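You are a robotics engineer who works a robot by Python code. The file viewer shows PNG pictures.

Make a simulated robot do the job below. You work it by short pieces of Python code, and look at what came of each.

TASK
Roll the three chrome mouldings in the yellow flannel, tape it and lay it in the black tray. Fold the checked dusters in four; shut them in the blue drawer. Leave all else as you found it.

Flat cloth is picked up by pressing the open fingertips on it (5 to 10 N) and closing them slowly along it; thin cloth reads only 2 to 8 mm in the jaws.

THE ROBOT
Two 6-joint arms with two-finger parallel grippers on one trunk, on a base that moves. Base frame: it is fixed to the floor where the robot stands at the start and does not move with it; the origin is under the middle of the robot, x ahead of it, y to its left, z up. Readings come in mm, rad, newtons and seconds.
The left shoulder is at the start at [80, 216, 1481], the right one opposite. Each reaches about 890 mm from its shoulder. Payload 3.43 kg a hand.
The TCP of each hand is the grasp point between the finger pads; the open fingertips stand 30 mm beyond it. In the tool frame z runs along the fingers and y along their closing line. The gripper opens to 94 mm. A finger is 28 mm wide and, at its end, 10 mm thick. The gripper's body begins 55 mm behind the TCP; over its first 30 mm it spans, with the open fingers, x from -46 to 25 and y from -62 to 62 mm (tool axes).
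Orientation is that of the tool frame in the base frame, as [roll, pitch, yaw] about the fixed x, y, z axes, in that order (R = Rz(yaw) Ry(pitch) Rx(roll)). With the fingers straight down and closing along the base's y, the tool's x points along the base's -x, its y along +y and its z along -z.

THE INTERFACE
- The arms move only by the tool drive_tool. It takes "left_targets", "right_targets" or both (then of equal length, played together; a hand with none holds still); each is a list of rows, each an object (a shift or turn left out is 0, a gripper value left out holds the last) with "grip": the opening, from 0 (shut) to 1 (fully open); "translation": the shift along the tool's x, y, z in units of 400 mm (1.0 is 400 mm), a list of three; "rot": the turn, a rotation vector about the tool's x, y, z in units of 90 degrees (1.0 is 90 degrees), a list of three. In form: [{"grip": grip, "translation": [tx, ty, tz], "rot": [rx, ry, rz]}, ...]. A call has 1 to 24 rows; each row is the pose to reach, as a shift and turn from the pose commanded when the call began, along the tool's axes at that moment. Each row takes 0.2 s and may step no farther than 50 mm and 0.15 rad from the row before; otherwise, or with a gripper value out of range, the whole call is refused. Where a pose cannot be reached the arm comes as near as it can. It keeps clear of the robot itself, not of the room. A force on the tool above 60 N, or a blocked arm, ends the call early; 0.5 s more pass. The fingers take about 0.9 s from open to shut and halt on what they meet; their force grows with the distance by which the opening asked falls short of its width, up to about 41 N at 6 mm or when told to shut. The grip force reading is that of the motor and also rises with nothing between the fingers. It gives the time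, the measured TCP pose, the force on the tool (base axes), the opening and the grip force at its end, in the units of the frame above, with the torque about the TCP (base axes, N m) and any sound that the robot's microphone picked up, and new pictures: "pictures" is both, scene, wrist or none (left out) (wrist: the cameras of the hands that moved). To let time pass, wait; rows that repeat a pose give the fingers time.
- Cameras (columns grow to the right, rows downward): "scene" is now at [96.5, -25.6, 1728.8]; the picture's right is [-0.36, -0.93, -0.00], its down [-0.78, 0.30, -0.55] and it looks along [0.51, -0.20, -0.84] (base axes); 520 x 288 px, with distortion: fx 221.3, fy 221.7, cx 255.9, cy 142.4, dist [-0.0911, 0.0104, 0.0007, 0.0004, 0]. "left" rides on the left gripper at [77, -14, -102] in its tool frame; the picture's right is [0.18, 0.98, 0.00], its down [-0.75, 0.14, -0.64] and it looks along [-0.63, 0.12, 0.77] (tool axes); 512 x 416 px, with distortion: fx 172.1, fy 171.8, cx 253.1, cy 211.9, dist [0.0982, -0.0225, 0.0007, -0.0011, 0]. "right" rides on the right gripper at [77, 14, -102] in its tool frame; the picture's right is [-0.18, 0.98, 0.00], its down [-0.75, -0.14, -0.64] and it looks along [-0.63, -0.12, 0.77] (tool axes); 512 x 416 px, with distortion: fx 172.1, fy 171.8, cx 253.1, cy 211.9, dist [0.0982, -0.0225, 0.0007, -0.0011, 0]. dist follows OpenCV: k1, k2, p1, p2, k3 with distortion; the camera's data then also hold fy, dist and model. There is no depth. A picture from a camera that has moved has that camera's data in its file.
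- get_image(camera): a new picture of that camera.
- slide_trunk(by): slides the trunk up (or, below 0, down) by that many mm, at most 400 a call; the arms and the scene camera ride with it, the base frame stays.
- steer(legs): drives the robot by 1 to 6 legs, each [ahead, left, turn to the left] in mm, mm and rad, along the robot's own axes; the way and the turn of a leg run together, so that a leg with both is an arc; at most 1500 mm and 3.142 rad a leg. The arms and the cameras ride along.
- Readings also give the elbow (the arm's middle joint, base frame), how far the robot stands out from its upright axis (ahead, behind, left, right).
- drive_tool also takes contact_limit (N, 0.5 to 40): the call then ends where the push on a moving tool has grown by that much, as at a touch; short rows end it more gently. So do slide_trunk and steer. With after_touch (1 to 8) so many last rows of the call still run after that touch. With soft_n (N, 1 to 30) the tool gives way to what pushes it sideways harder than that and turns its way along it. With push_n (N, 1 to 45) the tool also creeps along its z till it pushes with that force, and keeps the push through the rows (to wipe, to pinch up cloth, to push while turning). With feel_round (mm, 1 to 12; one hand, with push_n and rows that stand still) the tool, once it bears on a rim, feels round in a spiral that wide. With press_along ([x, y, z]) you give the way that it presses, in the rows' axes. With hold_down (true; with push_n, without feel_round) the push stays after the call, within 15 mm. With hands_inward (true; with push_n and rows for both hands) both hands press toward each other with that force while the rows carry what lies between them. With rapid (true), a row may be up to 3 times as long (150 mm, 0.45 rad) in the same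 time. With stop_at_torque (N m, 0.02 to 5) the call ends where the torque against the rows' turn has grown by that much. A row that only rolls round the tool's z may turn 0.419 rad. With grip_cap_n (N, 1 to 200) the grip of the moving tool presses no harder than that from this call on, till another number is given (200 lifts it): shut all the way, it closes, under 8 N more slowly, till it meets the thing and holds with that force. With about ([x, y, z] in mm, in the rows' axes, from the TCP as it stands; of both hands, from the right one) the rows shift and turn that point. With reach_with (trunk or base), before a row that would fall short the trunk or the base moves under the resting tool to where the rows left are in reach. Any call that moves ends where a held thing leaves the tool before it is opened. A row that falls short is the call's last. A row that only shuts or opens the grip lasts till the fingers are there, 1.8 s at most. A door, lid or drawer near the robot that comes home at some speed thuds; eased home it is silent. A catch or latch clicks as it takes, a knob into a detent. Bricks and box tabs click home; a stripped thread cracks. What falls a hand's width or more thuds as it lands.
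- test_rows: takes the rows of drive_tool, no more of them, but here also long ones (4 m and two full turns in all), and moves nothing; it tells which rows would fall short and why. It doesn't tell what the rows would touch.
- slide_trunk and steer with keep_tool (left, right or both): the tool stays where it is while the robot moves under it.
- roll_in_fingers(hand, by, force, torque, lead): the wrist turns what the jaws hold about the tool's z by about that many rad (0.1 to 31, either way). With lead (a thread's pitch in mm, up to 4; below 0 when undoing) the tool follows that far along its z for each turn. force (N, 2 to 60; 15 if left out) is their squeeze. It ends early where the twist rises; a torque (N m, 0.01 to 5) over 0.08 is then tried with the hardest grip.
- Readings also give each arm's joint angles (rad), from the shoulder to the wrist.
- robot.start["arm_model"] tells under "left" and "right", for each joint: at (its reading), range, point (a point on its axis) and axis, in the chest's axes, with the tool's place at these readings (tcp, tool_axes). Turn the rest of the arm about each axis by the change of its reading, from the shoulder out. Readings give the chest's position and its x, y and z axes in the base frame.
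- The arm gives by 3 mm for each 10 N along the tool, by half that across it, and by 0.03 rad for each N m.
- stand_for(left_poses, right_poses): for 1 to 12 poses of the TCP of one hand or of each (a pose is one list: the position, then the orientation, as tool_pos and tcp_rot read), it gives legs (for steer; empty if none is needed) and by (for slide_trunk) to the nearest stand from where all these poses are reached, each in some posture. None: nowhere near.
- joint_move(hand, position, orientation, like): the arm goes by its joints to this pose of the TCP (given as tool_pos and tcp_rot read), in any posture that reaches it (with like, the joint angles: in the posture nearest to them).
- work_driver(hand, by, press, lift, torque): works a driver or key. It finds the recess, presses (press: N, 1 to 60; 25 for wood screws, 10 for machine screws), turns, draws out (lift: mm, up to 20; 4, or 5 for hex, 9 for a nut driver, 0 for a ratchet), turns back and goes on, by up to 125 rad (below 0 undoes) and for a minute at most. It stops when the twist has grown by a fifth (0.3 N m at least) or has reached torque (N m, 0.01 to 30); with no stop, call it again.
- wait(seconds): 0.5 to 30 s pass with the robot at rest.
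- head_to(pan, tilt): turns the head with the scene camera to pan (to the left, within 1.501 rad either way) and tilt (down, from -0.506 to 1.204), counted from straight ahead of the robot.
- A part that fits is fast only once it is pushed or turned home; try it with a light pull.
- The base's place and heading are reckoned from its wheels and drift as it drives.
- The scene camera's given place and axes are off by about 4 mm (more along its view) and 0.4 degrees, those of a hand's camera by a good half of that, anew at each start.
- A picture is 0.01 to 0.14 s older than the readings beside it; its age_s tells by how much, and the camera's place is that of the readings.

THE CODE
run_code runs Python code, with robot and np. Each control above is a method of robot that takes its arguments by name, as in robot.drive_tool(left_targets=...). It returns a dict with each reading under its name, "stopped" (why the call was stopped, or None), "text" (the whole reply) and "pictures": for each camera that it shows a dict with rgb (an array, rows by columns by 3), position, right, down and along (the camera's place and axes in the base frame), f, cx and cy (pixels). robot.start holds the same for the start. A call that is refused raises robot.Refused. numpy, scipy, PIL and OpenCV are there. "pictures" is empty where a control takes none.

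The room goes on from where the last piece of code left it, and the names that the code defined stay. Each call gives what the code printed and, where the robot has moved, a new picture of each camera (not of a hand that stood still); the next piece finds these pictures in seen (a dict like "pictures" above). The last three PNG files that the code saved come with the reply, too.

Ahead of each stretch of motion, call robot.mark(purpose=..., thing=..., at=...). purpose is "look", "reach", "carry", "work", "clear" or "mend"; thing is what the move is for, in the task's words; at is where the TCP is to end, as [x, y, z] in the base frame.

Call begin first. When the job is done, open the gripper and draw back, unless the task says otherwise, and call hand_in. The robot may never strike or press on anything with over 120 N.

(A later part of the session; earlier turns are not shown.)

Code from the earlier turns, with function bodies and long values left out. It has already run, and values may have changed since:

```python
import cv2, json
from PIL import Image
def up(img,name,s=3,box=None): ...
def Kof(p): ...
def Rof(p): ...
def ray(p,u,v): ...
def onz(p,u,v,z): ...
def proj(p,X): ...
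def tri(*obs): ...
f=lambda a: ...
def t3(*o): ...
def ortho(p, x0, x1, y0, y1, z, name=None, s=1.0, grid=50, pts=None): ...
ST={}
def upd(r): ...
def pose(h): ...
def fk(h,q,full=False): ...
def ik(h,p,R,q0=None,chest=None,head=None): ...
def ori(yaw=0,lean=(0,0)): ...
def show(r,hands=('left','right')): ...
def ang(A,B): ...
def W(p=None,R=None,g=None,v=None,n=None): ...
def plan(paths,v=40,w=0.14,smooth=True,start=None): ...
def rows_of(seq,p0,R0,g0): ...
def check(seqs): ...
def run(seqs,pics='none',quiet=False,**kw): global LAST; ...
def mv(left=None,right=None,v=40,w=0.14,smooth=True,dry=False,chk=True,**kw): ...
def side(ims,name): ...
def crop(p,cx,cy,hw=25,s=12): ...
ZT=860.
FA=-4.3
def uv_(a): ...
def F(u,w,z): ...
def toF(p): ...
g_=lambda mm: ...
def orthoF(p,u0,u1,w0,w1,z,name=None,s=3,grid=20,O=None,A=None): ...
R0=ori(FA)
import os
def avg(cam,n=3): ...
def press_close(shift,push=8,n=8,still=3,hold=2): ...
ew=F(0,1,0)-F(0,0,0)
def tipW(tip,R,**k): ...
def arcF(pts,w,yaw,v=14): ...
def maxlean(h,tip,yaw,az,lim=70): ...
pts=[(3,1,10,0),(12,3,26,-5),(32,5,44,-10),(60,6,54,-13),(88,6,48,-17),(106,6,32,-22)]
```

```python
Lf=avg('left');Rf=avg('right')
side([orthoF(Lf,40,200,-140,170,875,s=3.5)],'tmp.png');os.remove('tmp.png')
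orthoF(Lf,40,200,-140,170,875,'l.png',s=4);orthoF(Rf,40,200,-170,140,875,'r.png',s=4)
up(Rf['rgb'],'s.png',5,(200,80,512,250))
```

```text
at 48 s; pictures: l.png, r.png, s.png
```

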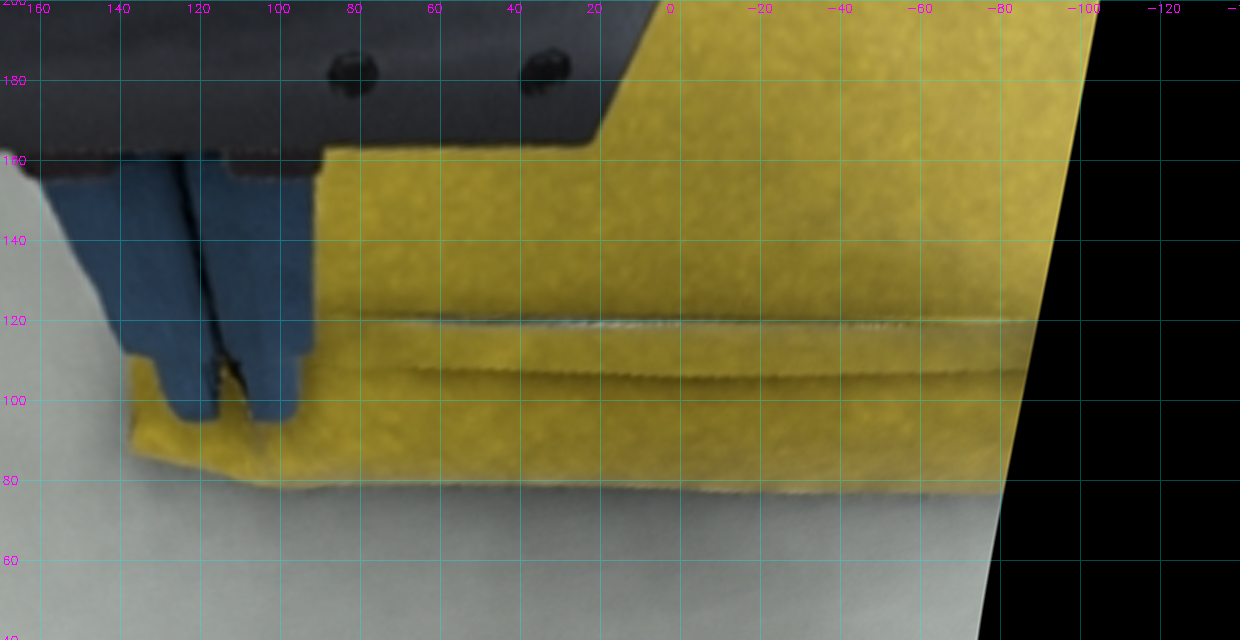

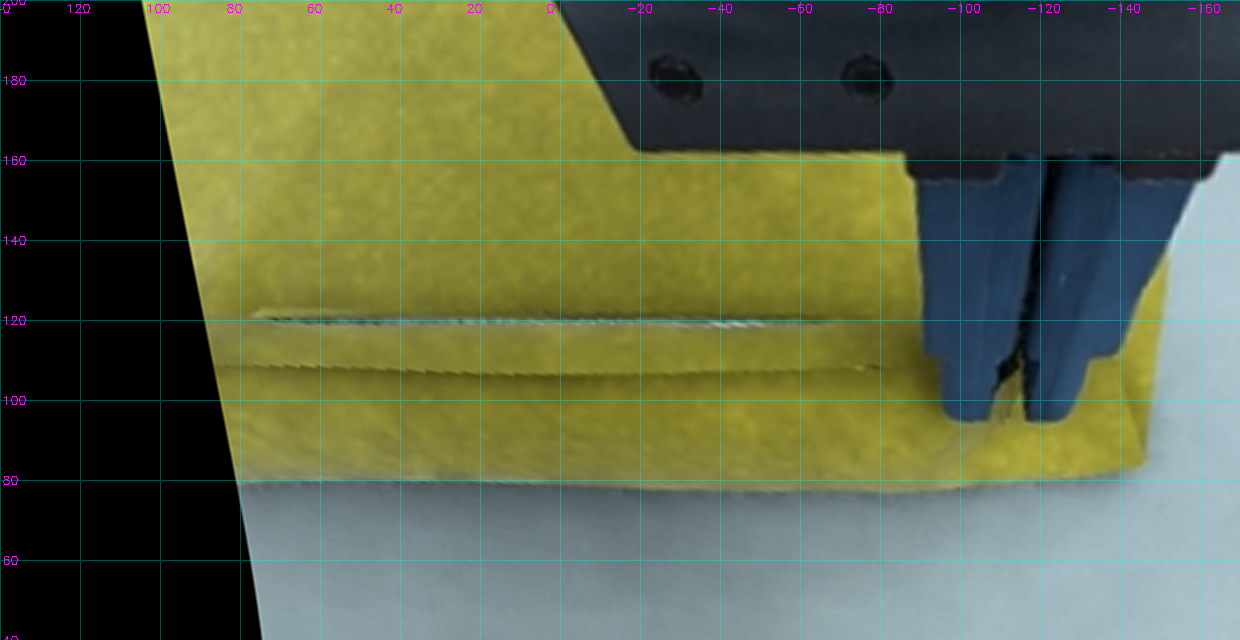

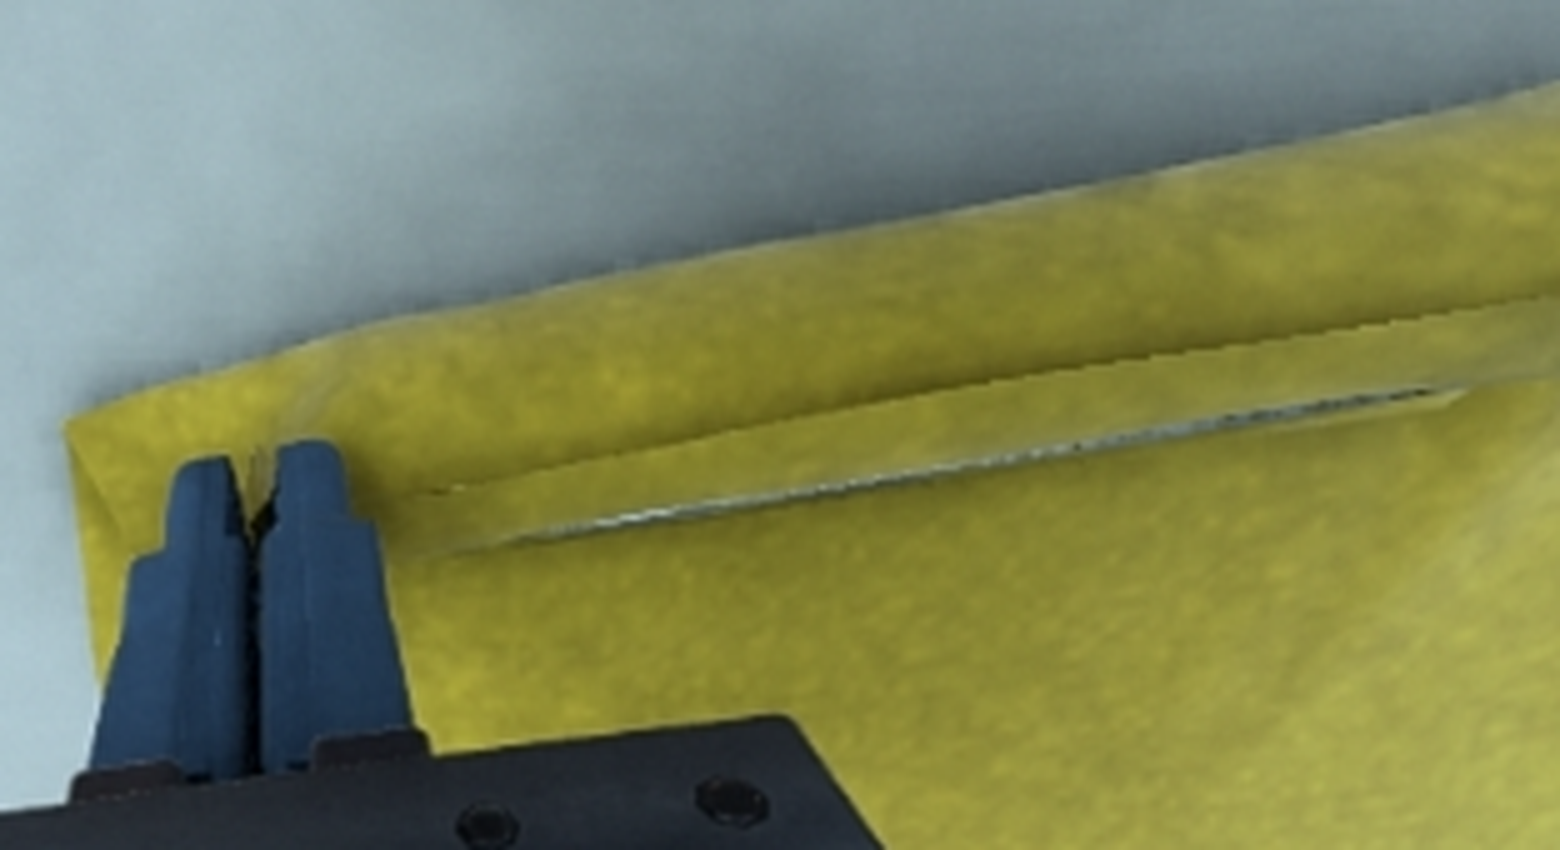

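```python
pts=[(117,6,27,-24),(124,6,17,-27)]
r=mv(left=arcF(pts,104,FA,v=7),right=arcF(pts,-104,FA,v=7),quiet=True)
robot.mark(purpose='clear',thing='yellow flannel',at=F(160,120,940).tolist())
def opn(h,d,mm,n=3):
    p,R=pose(h);return W(p+d,g=g_(mm),n=n)
r=mv(left=[opn('left',8*ew,26),W(n=1)],right=[opn('right',-8*ew,26),W(n=1)],quiet=True)
pts=[(136,14,30,-20),(160,16,55,-8),(190,16,62,0)]
r=mv(left=arcF(pts,104,FA,v=20),right=arcF(pts,-104,FA,v=20))
Lf=avg('left');Rf=avg('right')
up(Lf['rgb'],'l.png',2);up(Rf['rgb'],'r.png',2);orthoF(avg('scene',5),0,330,-180,180,865,'s.png',s=2.5)
```

```text
t 51.9 stopped: None
  left [574.9, -153.2, 951.7] [3.14, -0.003, 3.067] F [-1.2, 0.4, -0.7] open 25.6 gf 0.1 q [-0.17, 0.13, 0.0, 1.66, -0.0, -1.79, 0.16]
  right [557.7, -392.7, 951.9] [3.142, -0.002, 3.067] F [-2.8, 0.3, 2.2] open 25.9 gf 0.0 q [-0.3, 0.16, 0.0, 1.62, 0.0, -1.78, 0.32]
  >> left joints allow a turn about the tool's z of: [3.142, -2.793] | right joints allow a turn about the tool's z of: [2.618, -3.316]
at 52 s; pictures: scene, right, left, l.png, r.png, s.png
```

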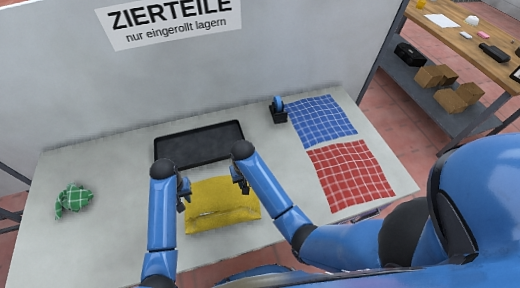

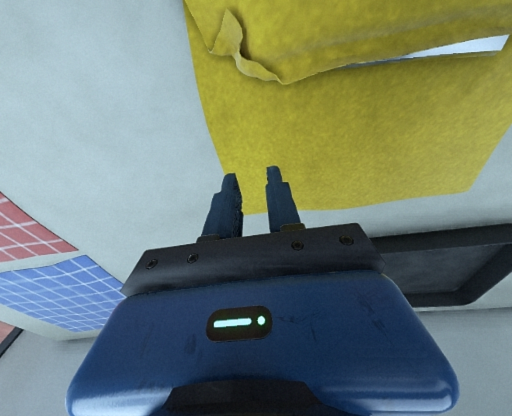

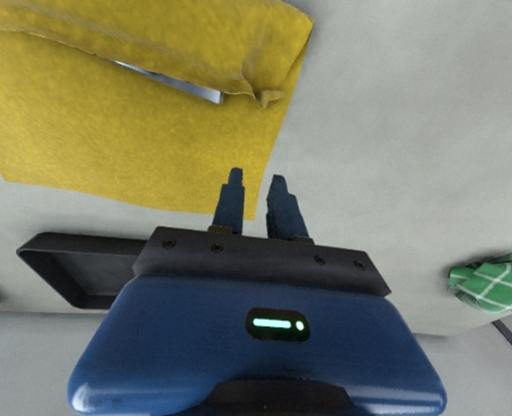

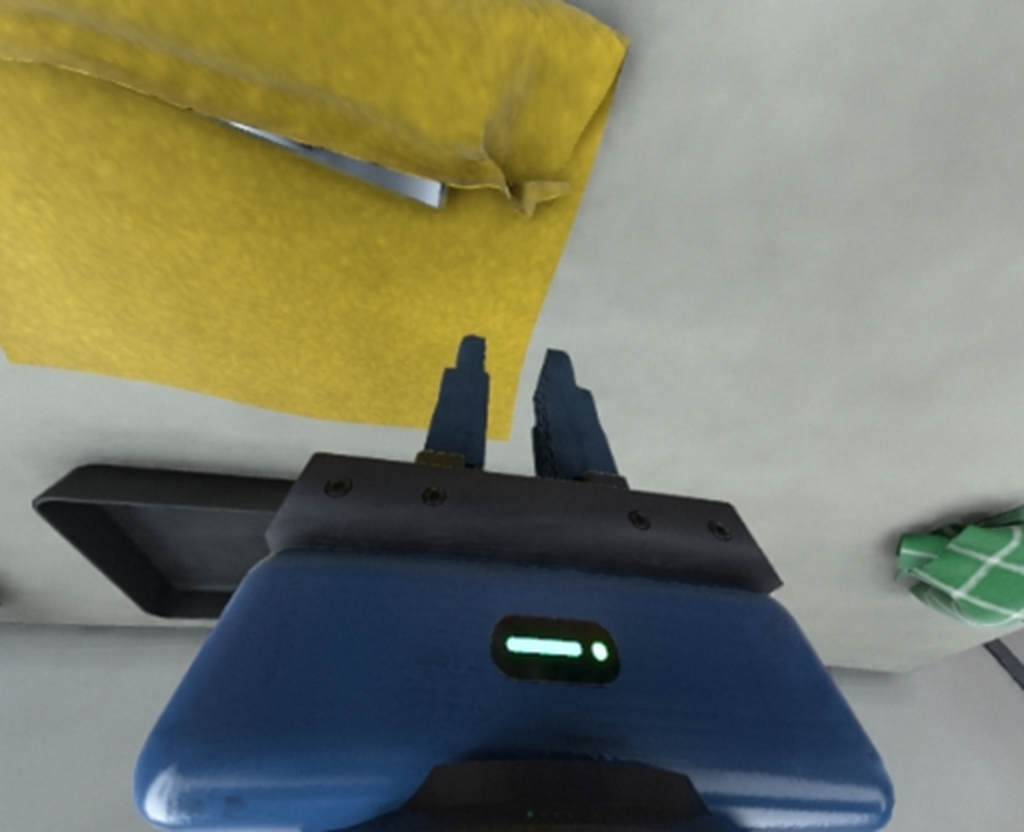

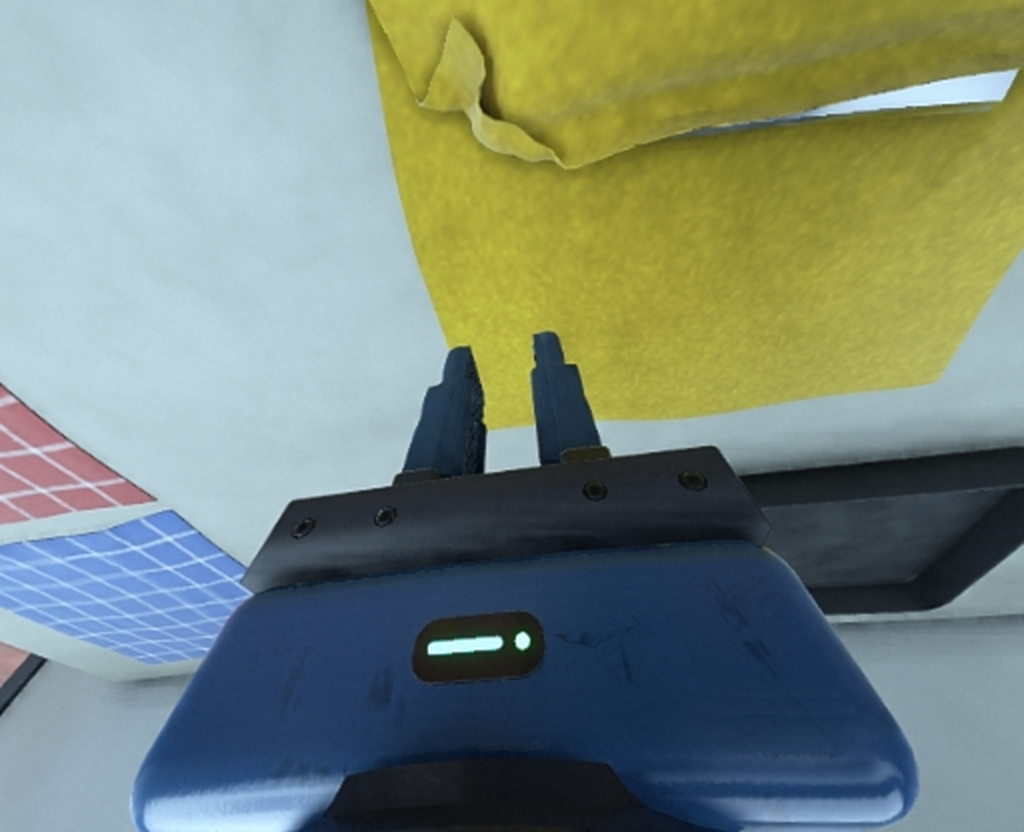

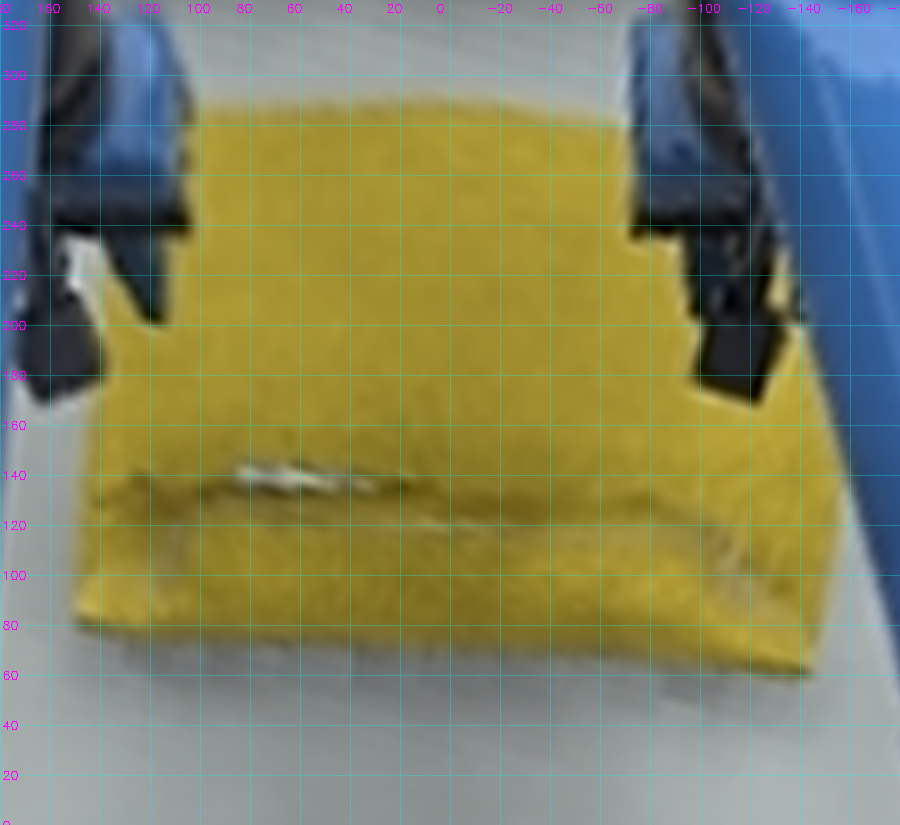

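```python
orthoF(Lf,40,310,-170,170,870,'l.png',s=3.5);orthoF(Rf,40,310,-170,170,870,'r.png',s=3.5)
side([np.array(Image.fromarray(Lf['rgb'][0:130,60:330]).resize((1350,650),Image.LANCZOS))],'s.png')
```

```text
at 52 s; pictures: l.png, r.png, s.png
```

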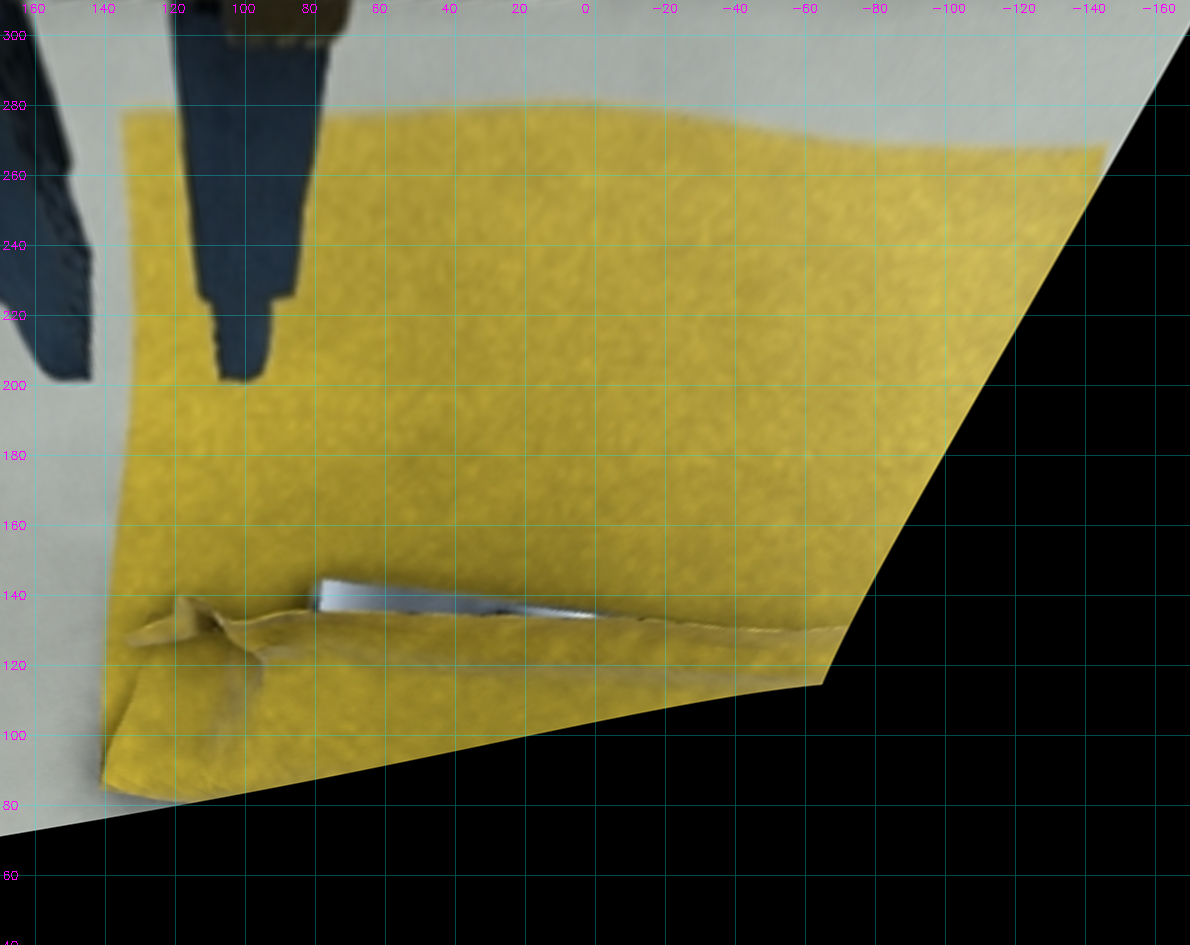

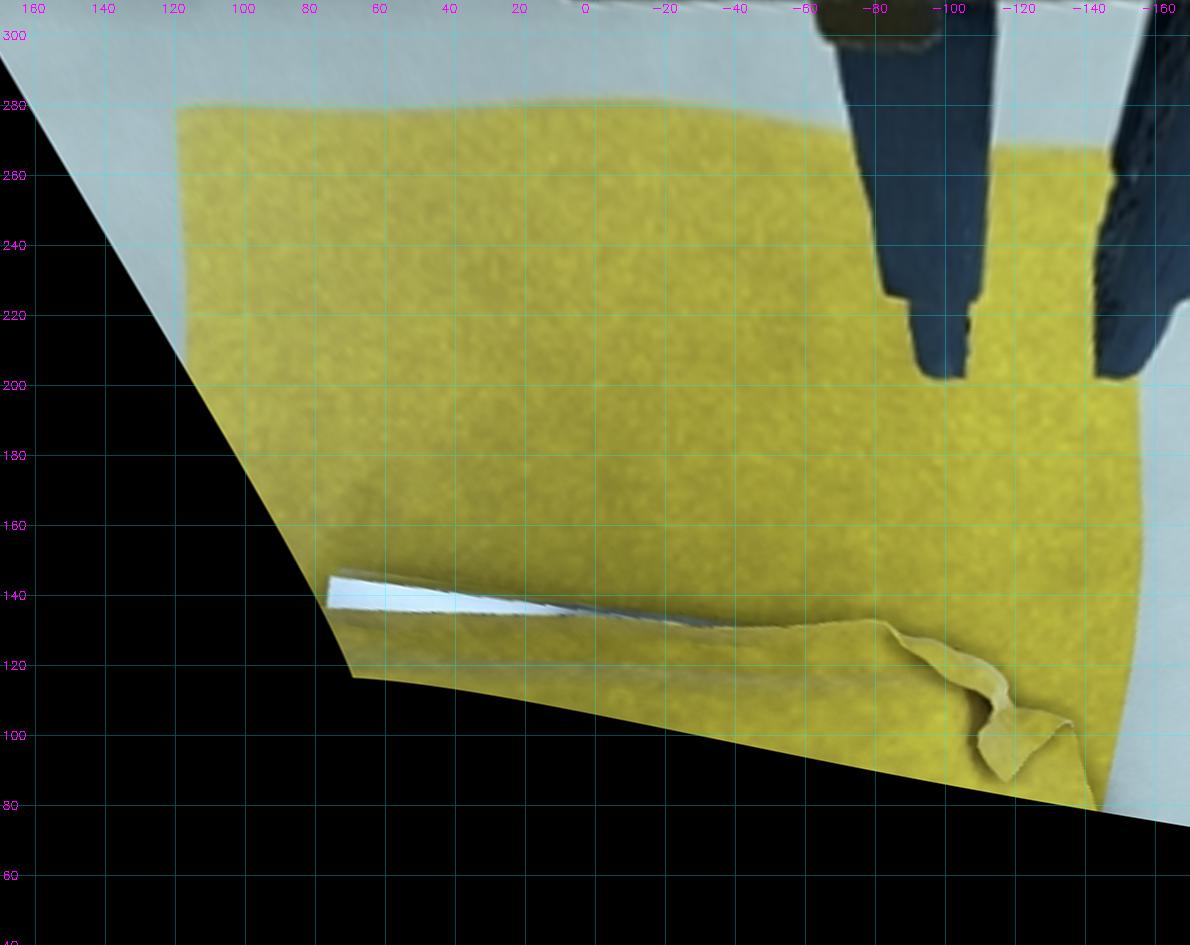

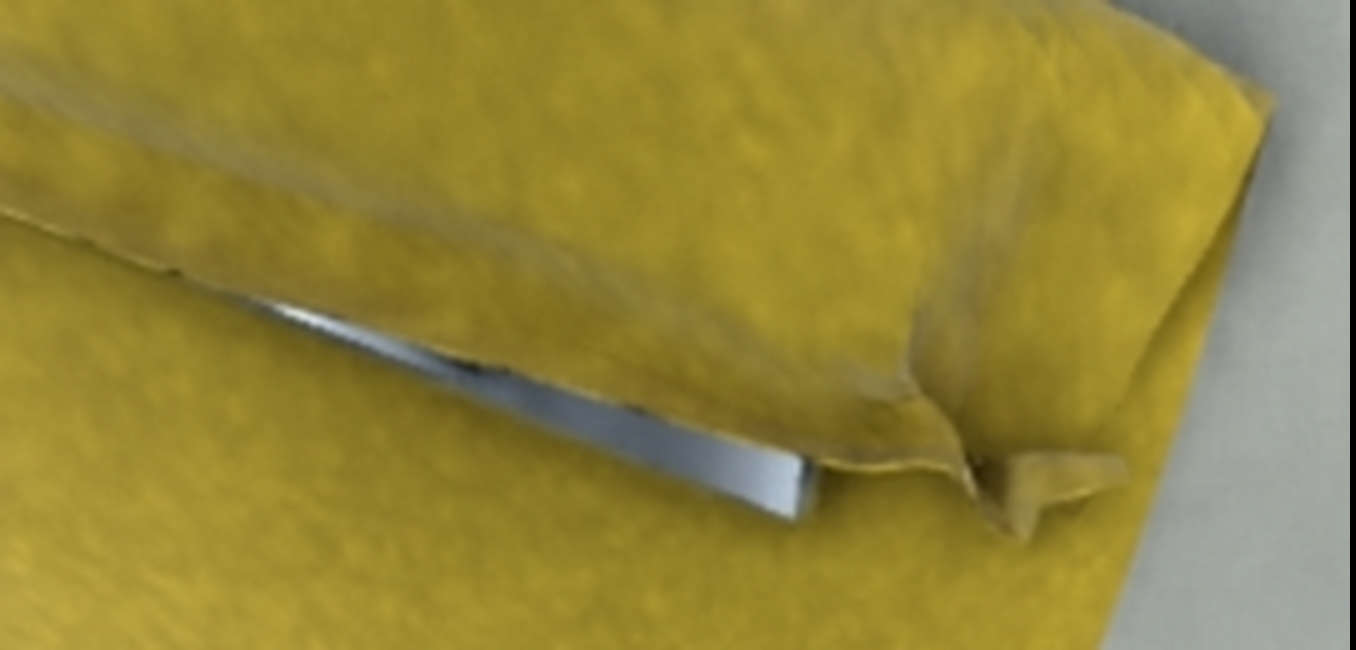

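```python
from scipy.ndimage import gaussian_filter as gf
import matplotlib; matplotlib.use('Agg'); import matplotlib.pyplot as plt
def sweep(ps,u0,u1,w0,w1,zs,s=1.5,sig=4,hp=3,O=None,A=None):
    sc=[]
    for z in zs:
        ims=[]
        for p in ps:
            im=orthoF(p,u0,u1,w0,w1,z,s=s,grid=0,O=O,A=A).astype(float).sum(2);v=im>0
            im=np.log(im+20);im=gf(im,0.6*s)-gf(im,hp*s);im=im/np.sqrt(gf(im*im,sig*s)+1e-6)*cv2.erode(v.astype(np.uint8),np.ones((9,9)))
            ims.append(im)
        c=0;n=0
        for i in range(len(ims)):
            for j in range(i): c=c+gf(ims[i]*ims[j],sig*s);n+=1
        sc.append(c/n)
    sc=np.array(sc);return np.array(zs)[sc.argmax(0)],sc.max(0)
def plotH(H,C,u0,u1,w0,w1,name,th=0.3,vmax=45):
    plt.figure(figsize=(12,12*(u1-u0)/(w1-w0)+1));plt.imshow(np.where(C>th,H-ZT,np.nan),extent=(w1,w0,u0,u1),cmap='turbo',vmin=-3,vmax=vmax);plt.colorbar();plt.grid(alpha=.3);plt.tight_layout();plt.savefig(name,dpi=90);plt.close()
Lf=avg('left',10);Rf=avg('right',10)
H,C=sweep([Lf,Rf],70,220,-130,130,np.arange(855,900,0.7))
plotH(H,C,70,220,-130,130,'o.png',vmax=35)
```

```text
Traceback (most recent call last):
  File "code28", line 3, in <module>
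    import matplotlib; matplotlib.use('Agg'); import matplotlib.pyplot as plt
    ^^^^^^^^^^^^^^^^^
ModuleNotFoundError: No module named 'matplotlib'
at 52 s; pictures: none, as the robot has not moved
```

```python
def sweep(ps,u0,u1,w0,w1,zs,s=1.5,sig=4,hp=3,O=None,A=None):
    sc=[]
    for z in zs:
        ims=[]
        for p in ps:
            im=orthoF(p,u0,u1,w0,w1,z,s=s,grid=0,O=O,A=A).astype(float).sum(2);v=im>0
            im=np.log(im+20);im=gf(im,0.6*s)-gf(im,hp*s);im=im/np.sqrt(gf(im*im,sig*s)+1e-6)*cv2.erode(v.astype(np.uint8),np.ones((9,9)))
            ims.append(im)
        c=0;n=0
        for i in range(len(ims)):
            for j in range(i): c=c+gf(ims[i]*ims[j],sig*s);n+=1
        sc.append(c/n)
    sc=np.array(sc);return np.array(zs)[sc.argmax(0)],sc.max(0)
def plotH(H,C,u0,u1,w0,w1,name,th=0.3,vmax=45,s=4,grid=20):
    im=cv2.applyColorMap(np.clip((H-ZT+3)/(vmax+3)*255,0,255).astype(np.uint8),cv2.COLORMAP_TURBO)[:,:,::-1].copy();im[C<th]=255
    Wd,Hh=int((w1-w0)*s),int((u1-u0)*s);im=cv2.resize(im,(Wd,Hh),interpolation=cv2.INTER_NEAREST);k=H.shape[0]/(u1-u0)
    for u in range(int(np.ceil(u0/grid))*grid,int(u1),grid//2):
        if u%grid==0: cv2.putText(im,str(u),(2,int((u1-u)*s)+4),0,.45,(255,0,255),1)
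        for w in range(int(np.ceil(w0/grid))*grid,int(w1),grid):
            cv2.putText(im,str(w),(int((w1-w)*s)-12,12),0,.45,(255,0,255),1)
            i,j=min(int((u1-u)*k),H.shape[0]-1),min(int((w1-w)*k),H.shape[1]-1)
            if C[i,j]>th: cv2.putText(im,'%d'%round(H[i,j]-ZT),(int((w1-w)*s)-8,int((u1-u)*s)+4),0,.45,(0,0,0),1)
    Image.fromarray(im).save(name)
Lf=avg('left',10);Rf=avg('right',10)
H,C=sweep([Lf,Rf],70,220,-130,130,np.arange(855,900,0.7))
plotH(H,C,70,220,-130,130,'o.png',vmax=35)
```

```text
at 52 s; pictures: o.png
```

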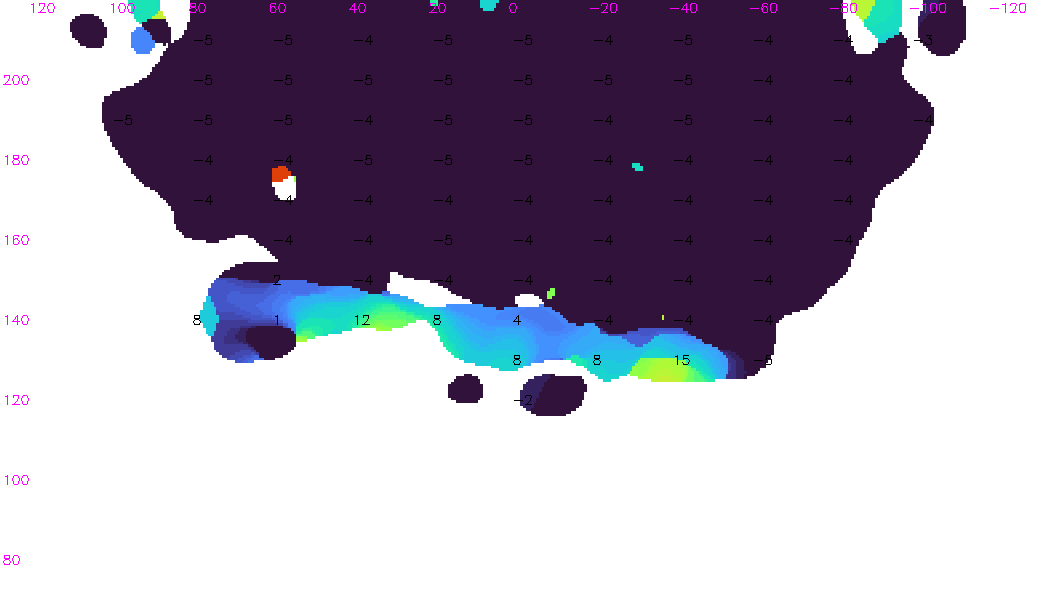

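```python
robot.mark(purpose='reach',thing='yellow flannel, far corners',at=F(280,110,893).tolist())
r=mv(left=[W(F(280,110,922),R0,g_(40))],right=[W(F(270,-124,922),R0,g_(40))],v=30)
Le=avg('left',3);Re=avg('right',3)
side([orthoF(Le,200,340,50,180,861,s=4,grid=0)],'tmp.png');os.remove('tmp.png')
def pairF(ims,name): side(ims,name)
def oF(p,*a,**k):
    orthoF(p,*a,name='_t.jpg',**k);return np.array(Image.open('_t.jpg'))
side([oF(Le,200,340,50,180,861,s=4),oF(Re,200,340,-190,-60,861,s=4)],'o.png')
```

```text
t 53.4 stopped: None
  left [663.9, -170.5, 921.7] [-3.142, 0.0, 3.067] F [0.3, 0.8, 0.6] open 40.6 gf 0.2 q [-0.16, 0.39, 0.0, 1.19, 0.0, -1.58, 0.15]
  right [635.4, -403.0, 921.8] [-3.14, 0.002, 3.067] F [-0.2, -0.4, 2.5] open 40.0 gf 0.1 q [-0.24, 0.37, 0.0, 1.23, -0.0, -1.6, 0.26]
  >> left joints allow a turn about the tool's z of: [3.142, -2.793] | right joints allow a turn about the tool's z of: [2.618, -3.142]
at 53 s; pictures: scene, right, left, o.png
```

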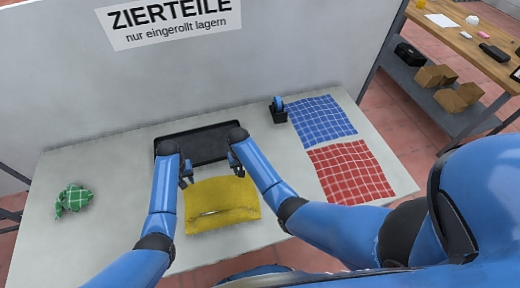

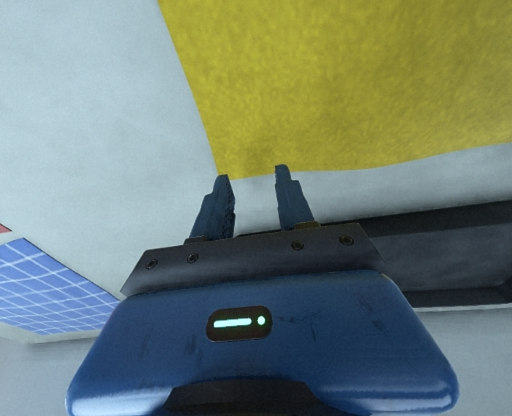

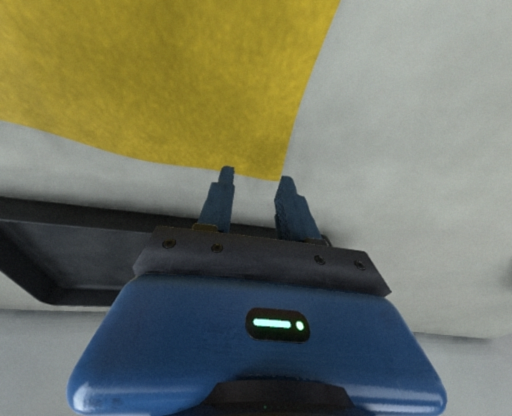

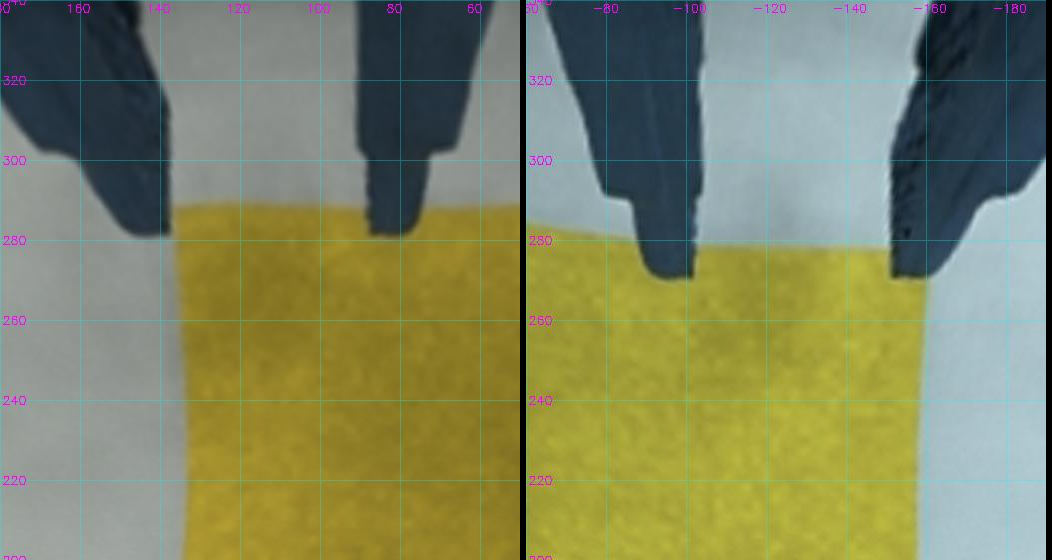

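```python
r=mv(left=[W(F(285,106,893),v=15)],right=[W(F(275,-130,893),v=15)],quiet=True)
robot.mark(purpose='work',thing='yellow flannel, wind the long tail over the mouldings',at=F(20,100,905).tolist())
r=press_close({'left':-12*ew,'right':12*ew})
assert r['left_opening']>2.5 and r['right_opening']>2.5
def arc2(pts,wl,wr,dl,dr,v=20,yaw=None):
    yaw=FA if yaw is None else yaw
    o={'left':[],'right':[]}
    for u,dw,h,le,cw in pts:
        R=ori(yaw,(le,FA))
        o['left'].append(tipW(F(u+dl,wl+dw+cw,ZT+h),R,v=v));o['right'].append(tipW(F(u+dr,wr-dw+cw,ZT+h),R,v=v))
    return o
pts=[(276,1,14,0,0),(258,2,52,4,1),(222,2,96,10,3),(170,2,124,17,5),(115,2,122,25,7),(70,2,92,32,9),(42,2,56,36,10),(30,2,34,38,10)]
r=mv(**arc2(pts,94,-118,5,-5))
up(avg('left')['rgb'],'l.png',2);up(avg('right')['rgb'],'r.png',2);orthoF(avg('scene',5),-60,240,-180,180,875,'s.png',s=2.5)
```

```text
t 57.1 stopped: None
  left [668.0, -186.7, 890.7] [-3.142, 0.004, 3.068] F [0.2, 2.6, 7.0] open 7.0 gf 19.8 q [-0.2, 0.44, 0.0, 1.02, -0.0, -1.45, 0.18]
  right [641.0, -398.4, 891.1] [3.14, -0.002, 3.063] F [-1.4, -1.4, 8.9] open 6.7 gf 21.4 q [-0.25, 0.41, 0.0, 1.06, 0.0, -1.48, 0.27]
  >> left joints allow a turn about the tool's z of: [3.142, -2.793] | right joints allow a turn about the tool's z of: [2.618, -3.142]
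t 62.0 stopped: None
  left [399.3, -155.1, 915.2] [-3.136, 0.66, 3.072] F [0.7, 0.7, 0.0] open 7.0 gf 19.3 q [-0.7, -0.63, 0.0, 2.04, -0.5, -0.92, 0.89]
  right [374.2, -368.7, 915.2] [-3.14, 0.665, 3.068] F [-2.0, -0.7, 2.8] open 6.7 gf 21.7 q [-1.04, -0.53, 0.0, 1.99, -0.62, -1.17, 1.22]
  >> left joints allow a turn about the tool's z of: [3.84, -2.094] | right joints allow a turn about the tool's z of: [1.745, -4.189]
at 62 s; pictures: scene, right, left, l.png, r.png, s.png
```

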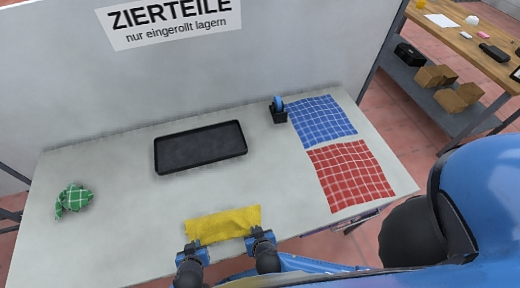

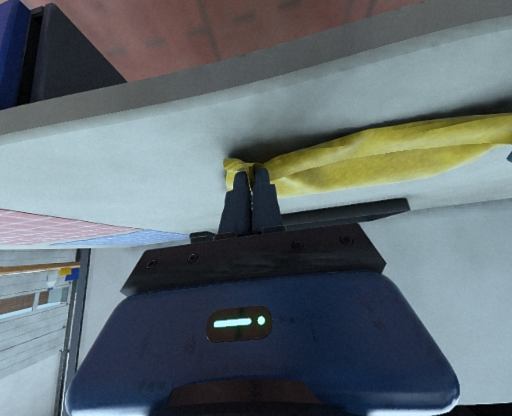

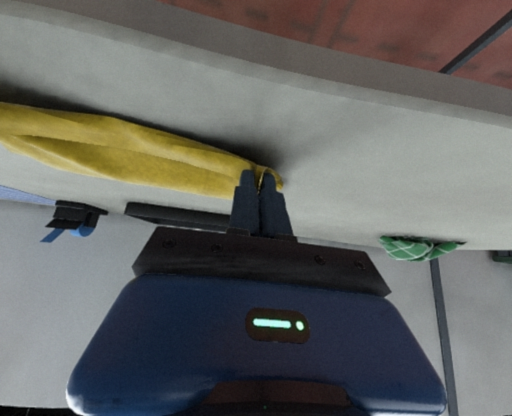

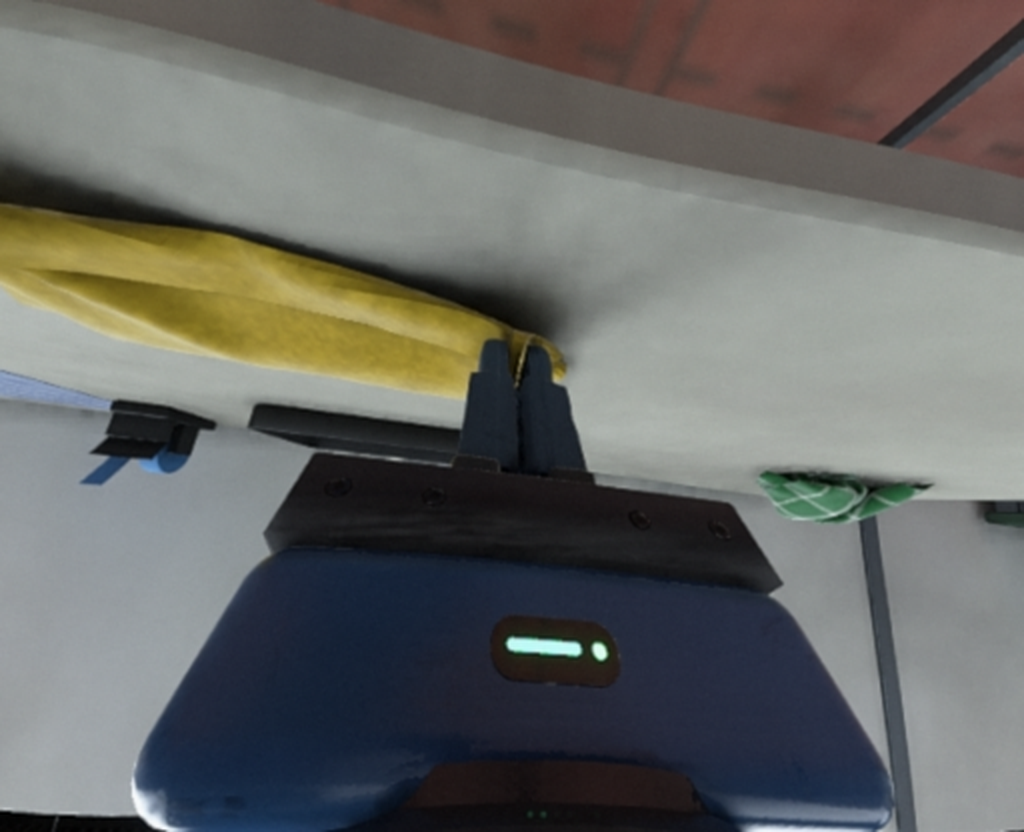

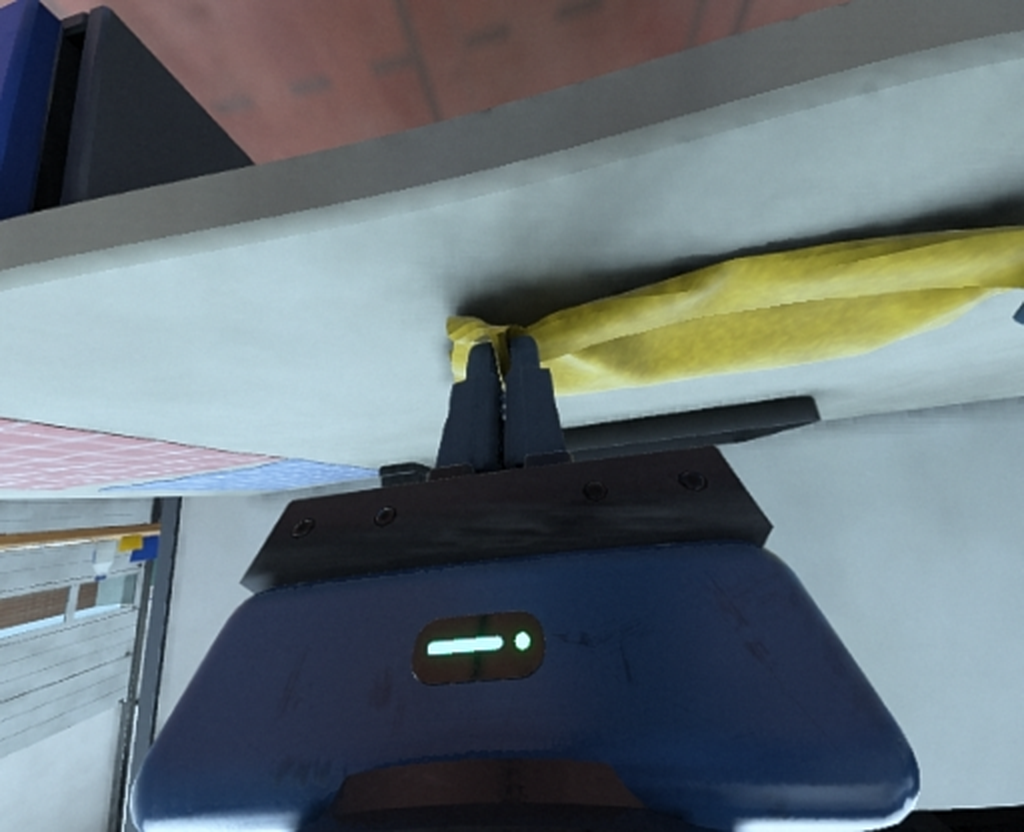

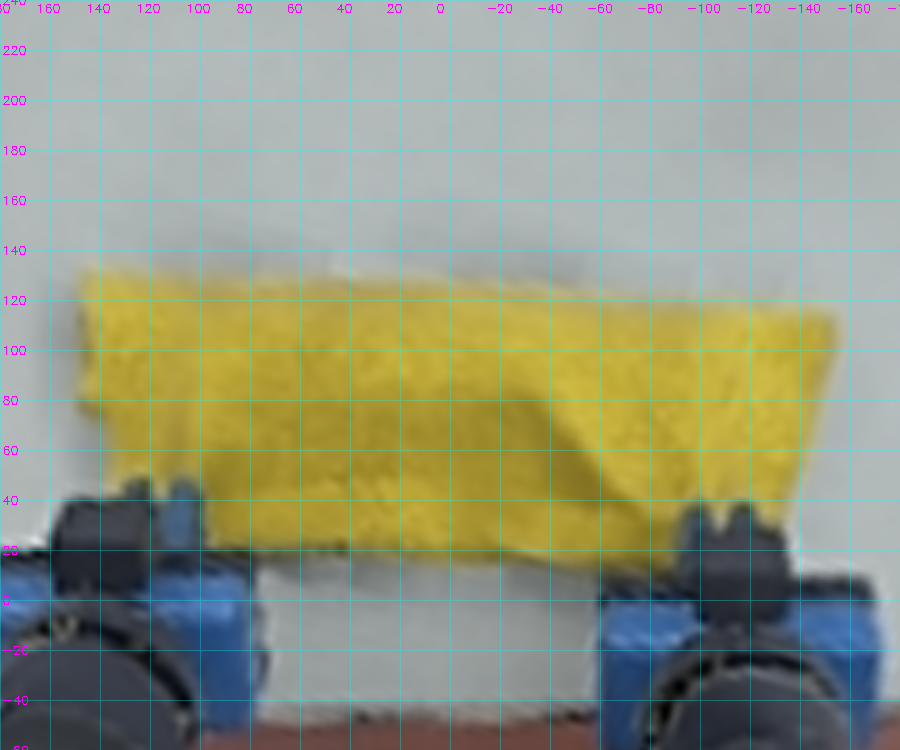

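```python
r=mv(**arc2([(22,3,24,38,10),(17,3,14,38,10)],94,-118,5,-5,v=7),quiet=True)
robot.mark(purpose='clear',thing='yellow flannel',at=F(60,110,945).tolist())
r=mv(left=[opn('left',8*ew,28),W(n=1)],right=[opn('right',-8*ew,28),W(n=1)],quiet=True)
r=mv(**arc2([(8,11,26,34,10),(10,12,55,24,10),(45,12,66,8,10)],94,-118,5,-5,v=22))
Lf=avg('left',6);Rf=avg('right',6)
up(Lf['rgb'],'l.png',2);up(Rf['rgb'],'r.png',2);orthoF(avg('scene',5),-60,240,-180,180,875,'s.png',s=2.5)
```

```text
t 66.1 stopped: None
  left [430.2, -146.0, 955.6] [-3.136, 0.14, 3.063] F [0.6, -0.9, 0.3] open 27.8 gf 0.2 q [-0.3, -0.34, 0.0, 2.13, -0.03, -1.65, 0.28]
  right [402.0, -380.3, 955.1] [3.142, 0.138, 3.067] F [0.8, -1.7, 2.7] open 27.8 gf 0.0 q [-0.55, -0.31, 0.0, 2.1, -0.07, -1.68, 0.55]
  >> left joints allow a turn about the tool's z of: [3.142, -2.618] | right joints allow a turn about the tool's z of: [2.443, -3.491]
at 66 s; pictures: scene, right, left, l.png, r.png, s.png
```

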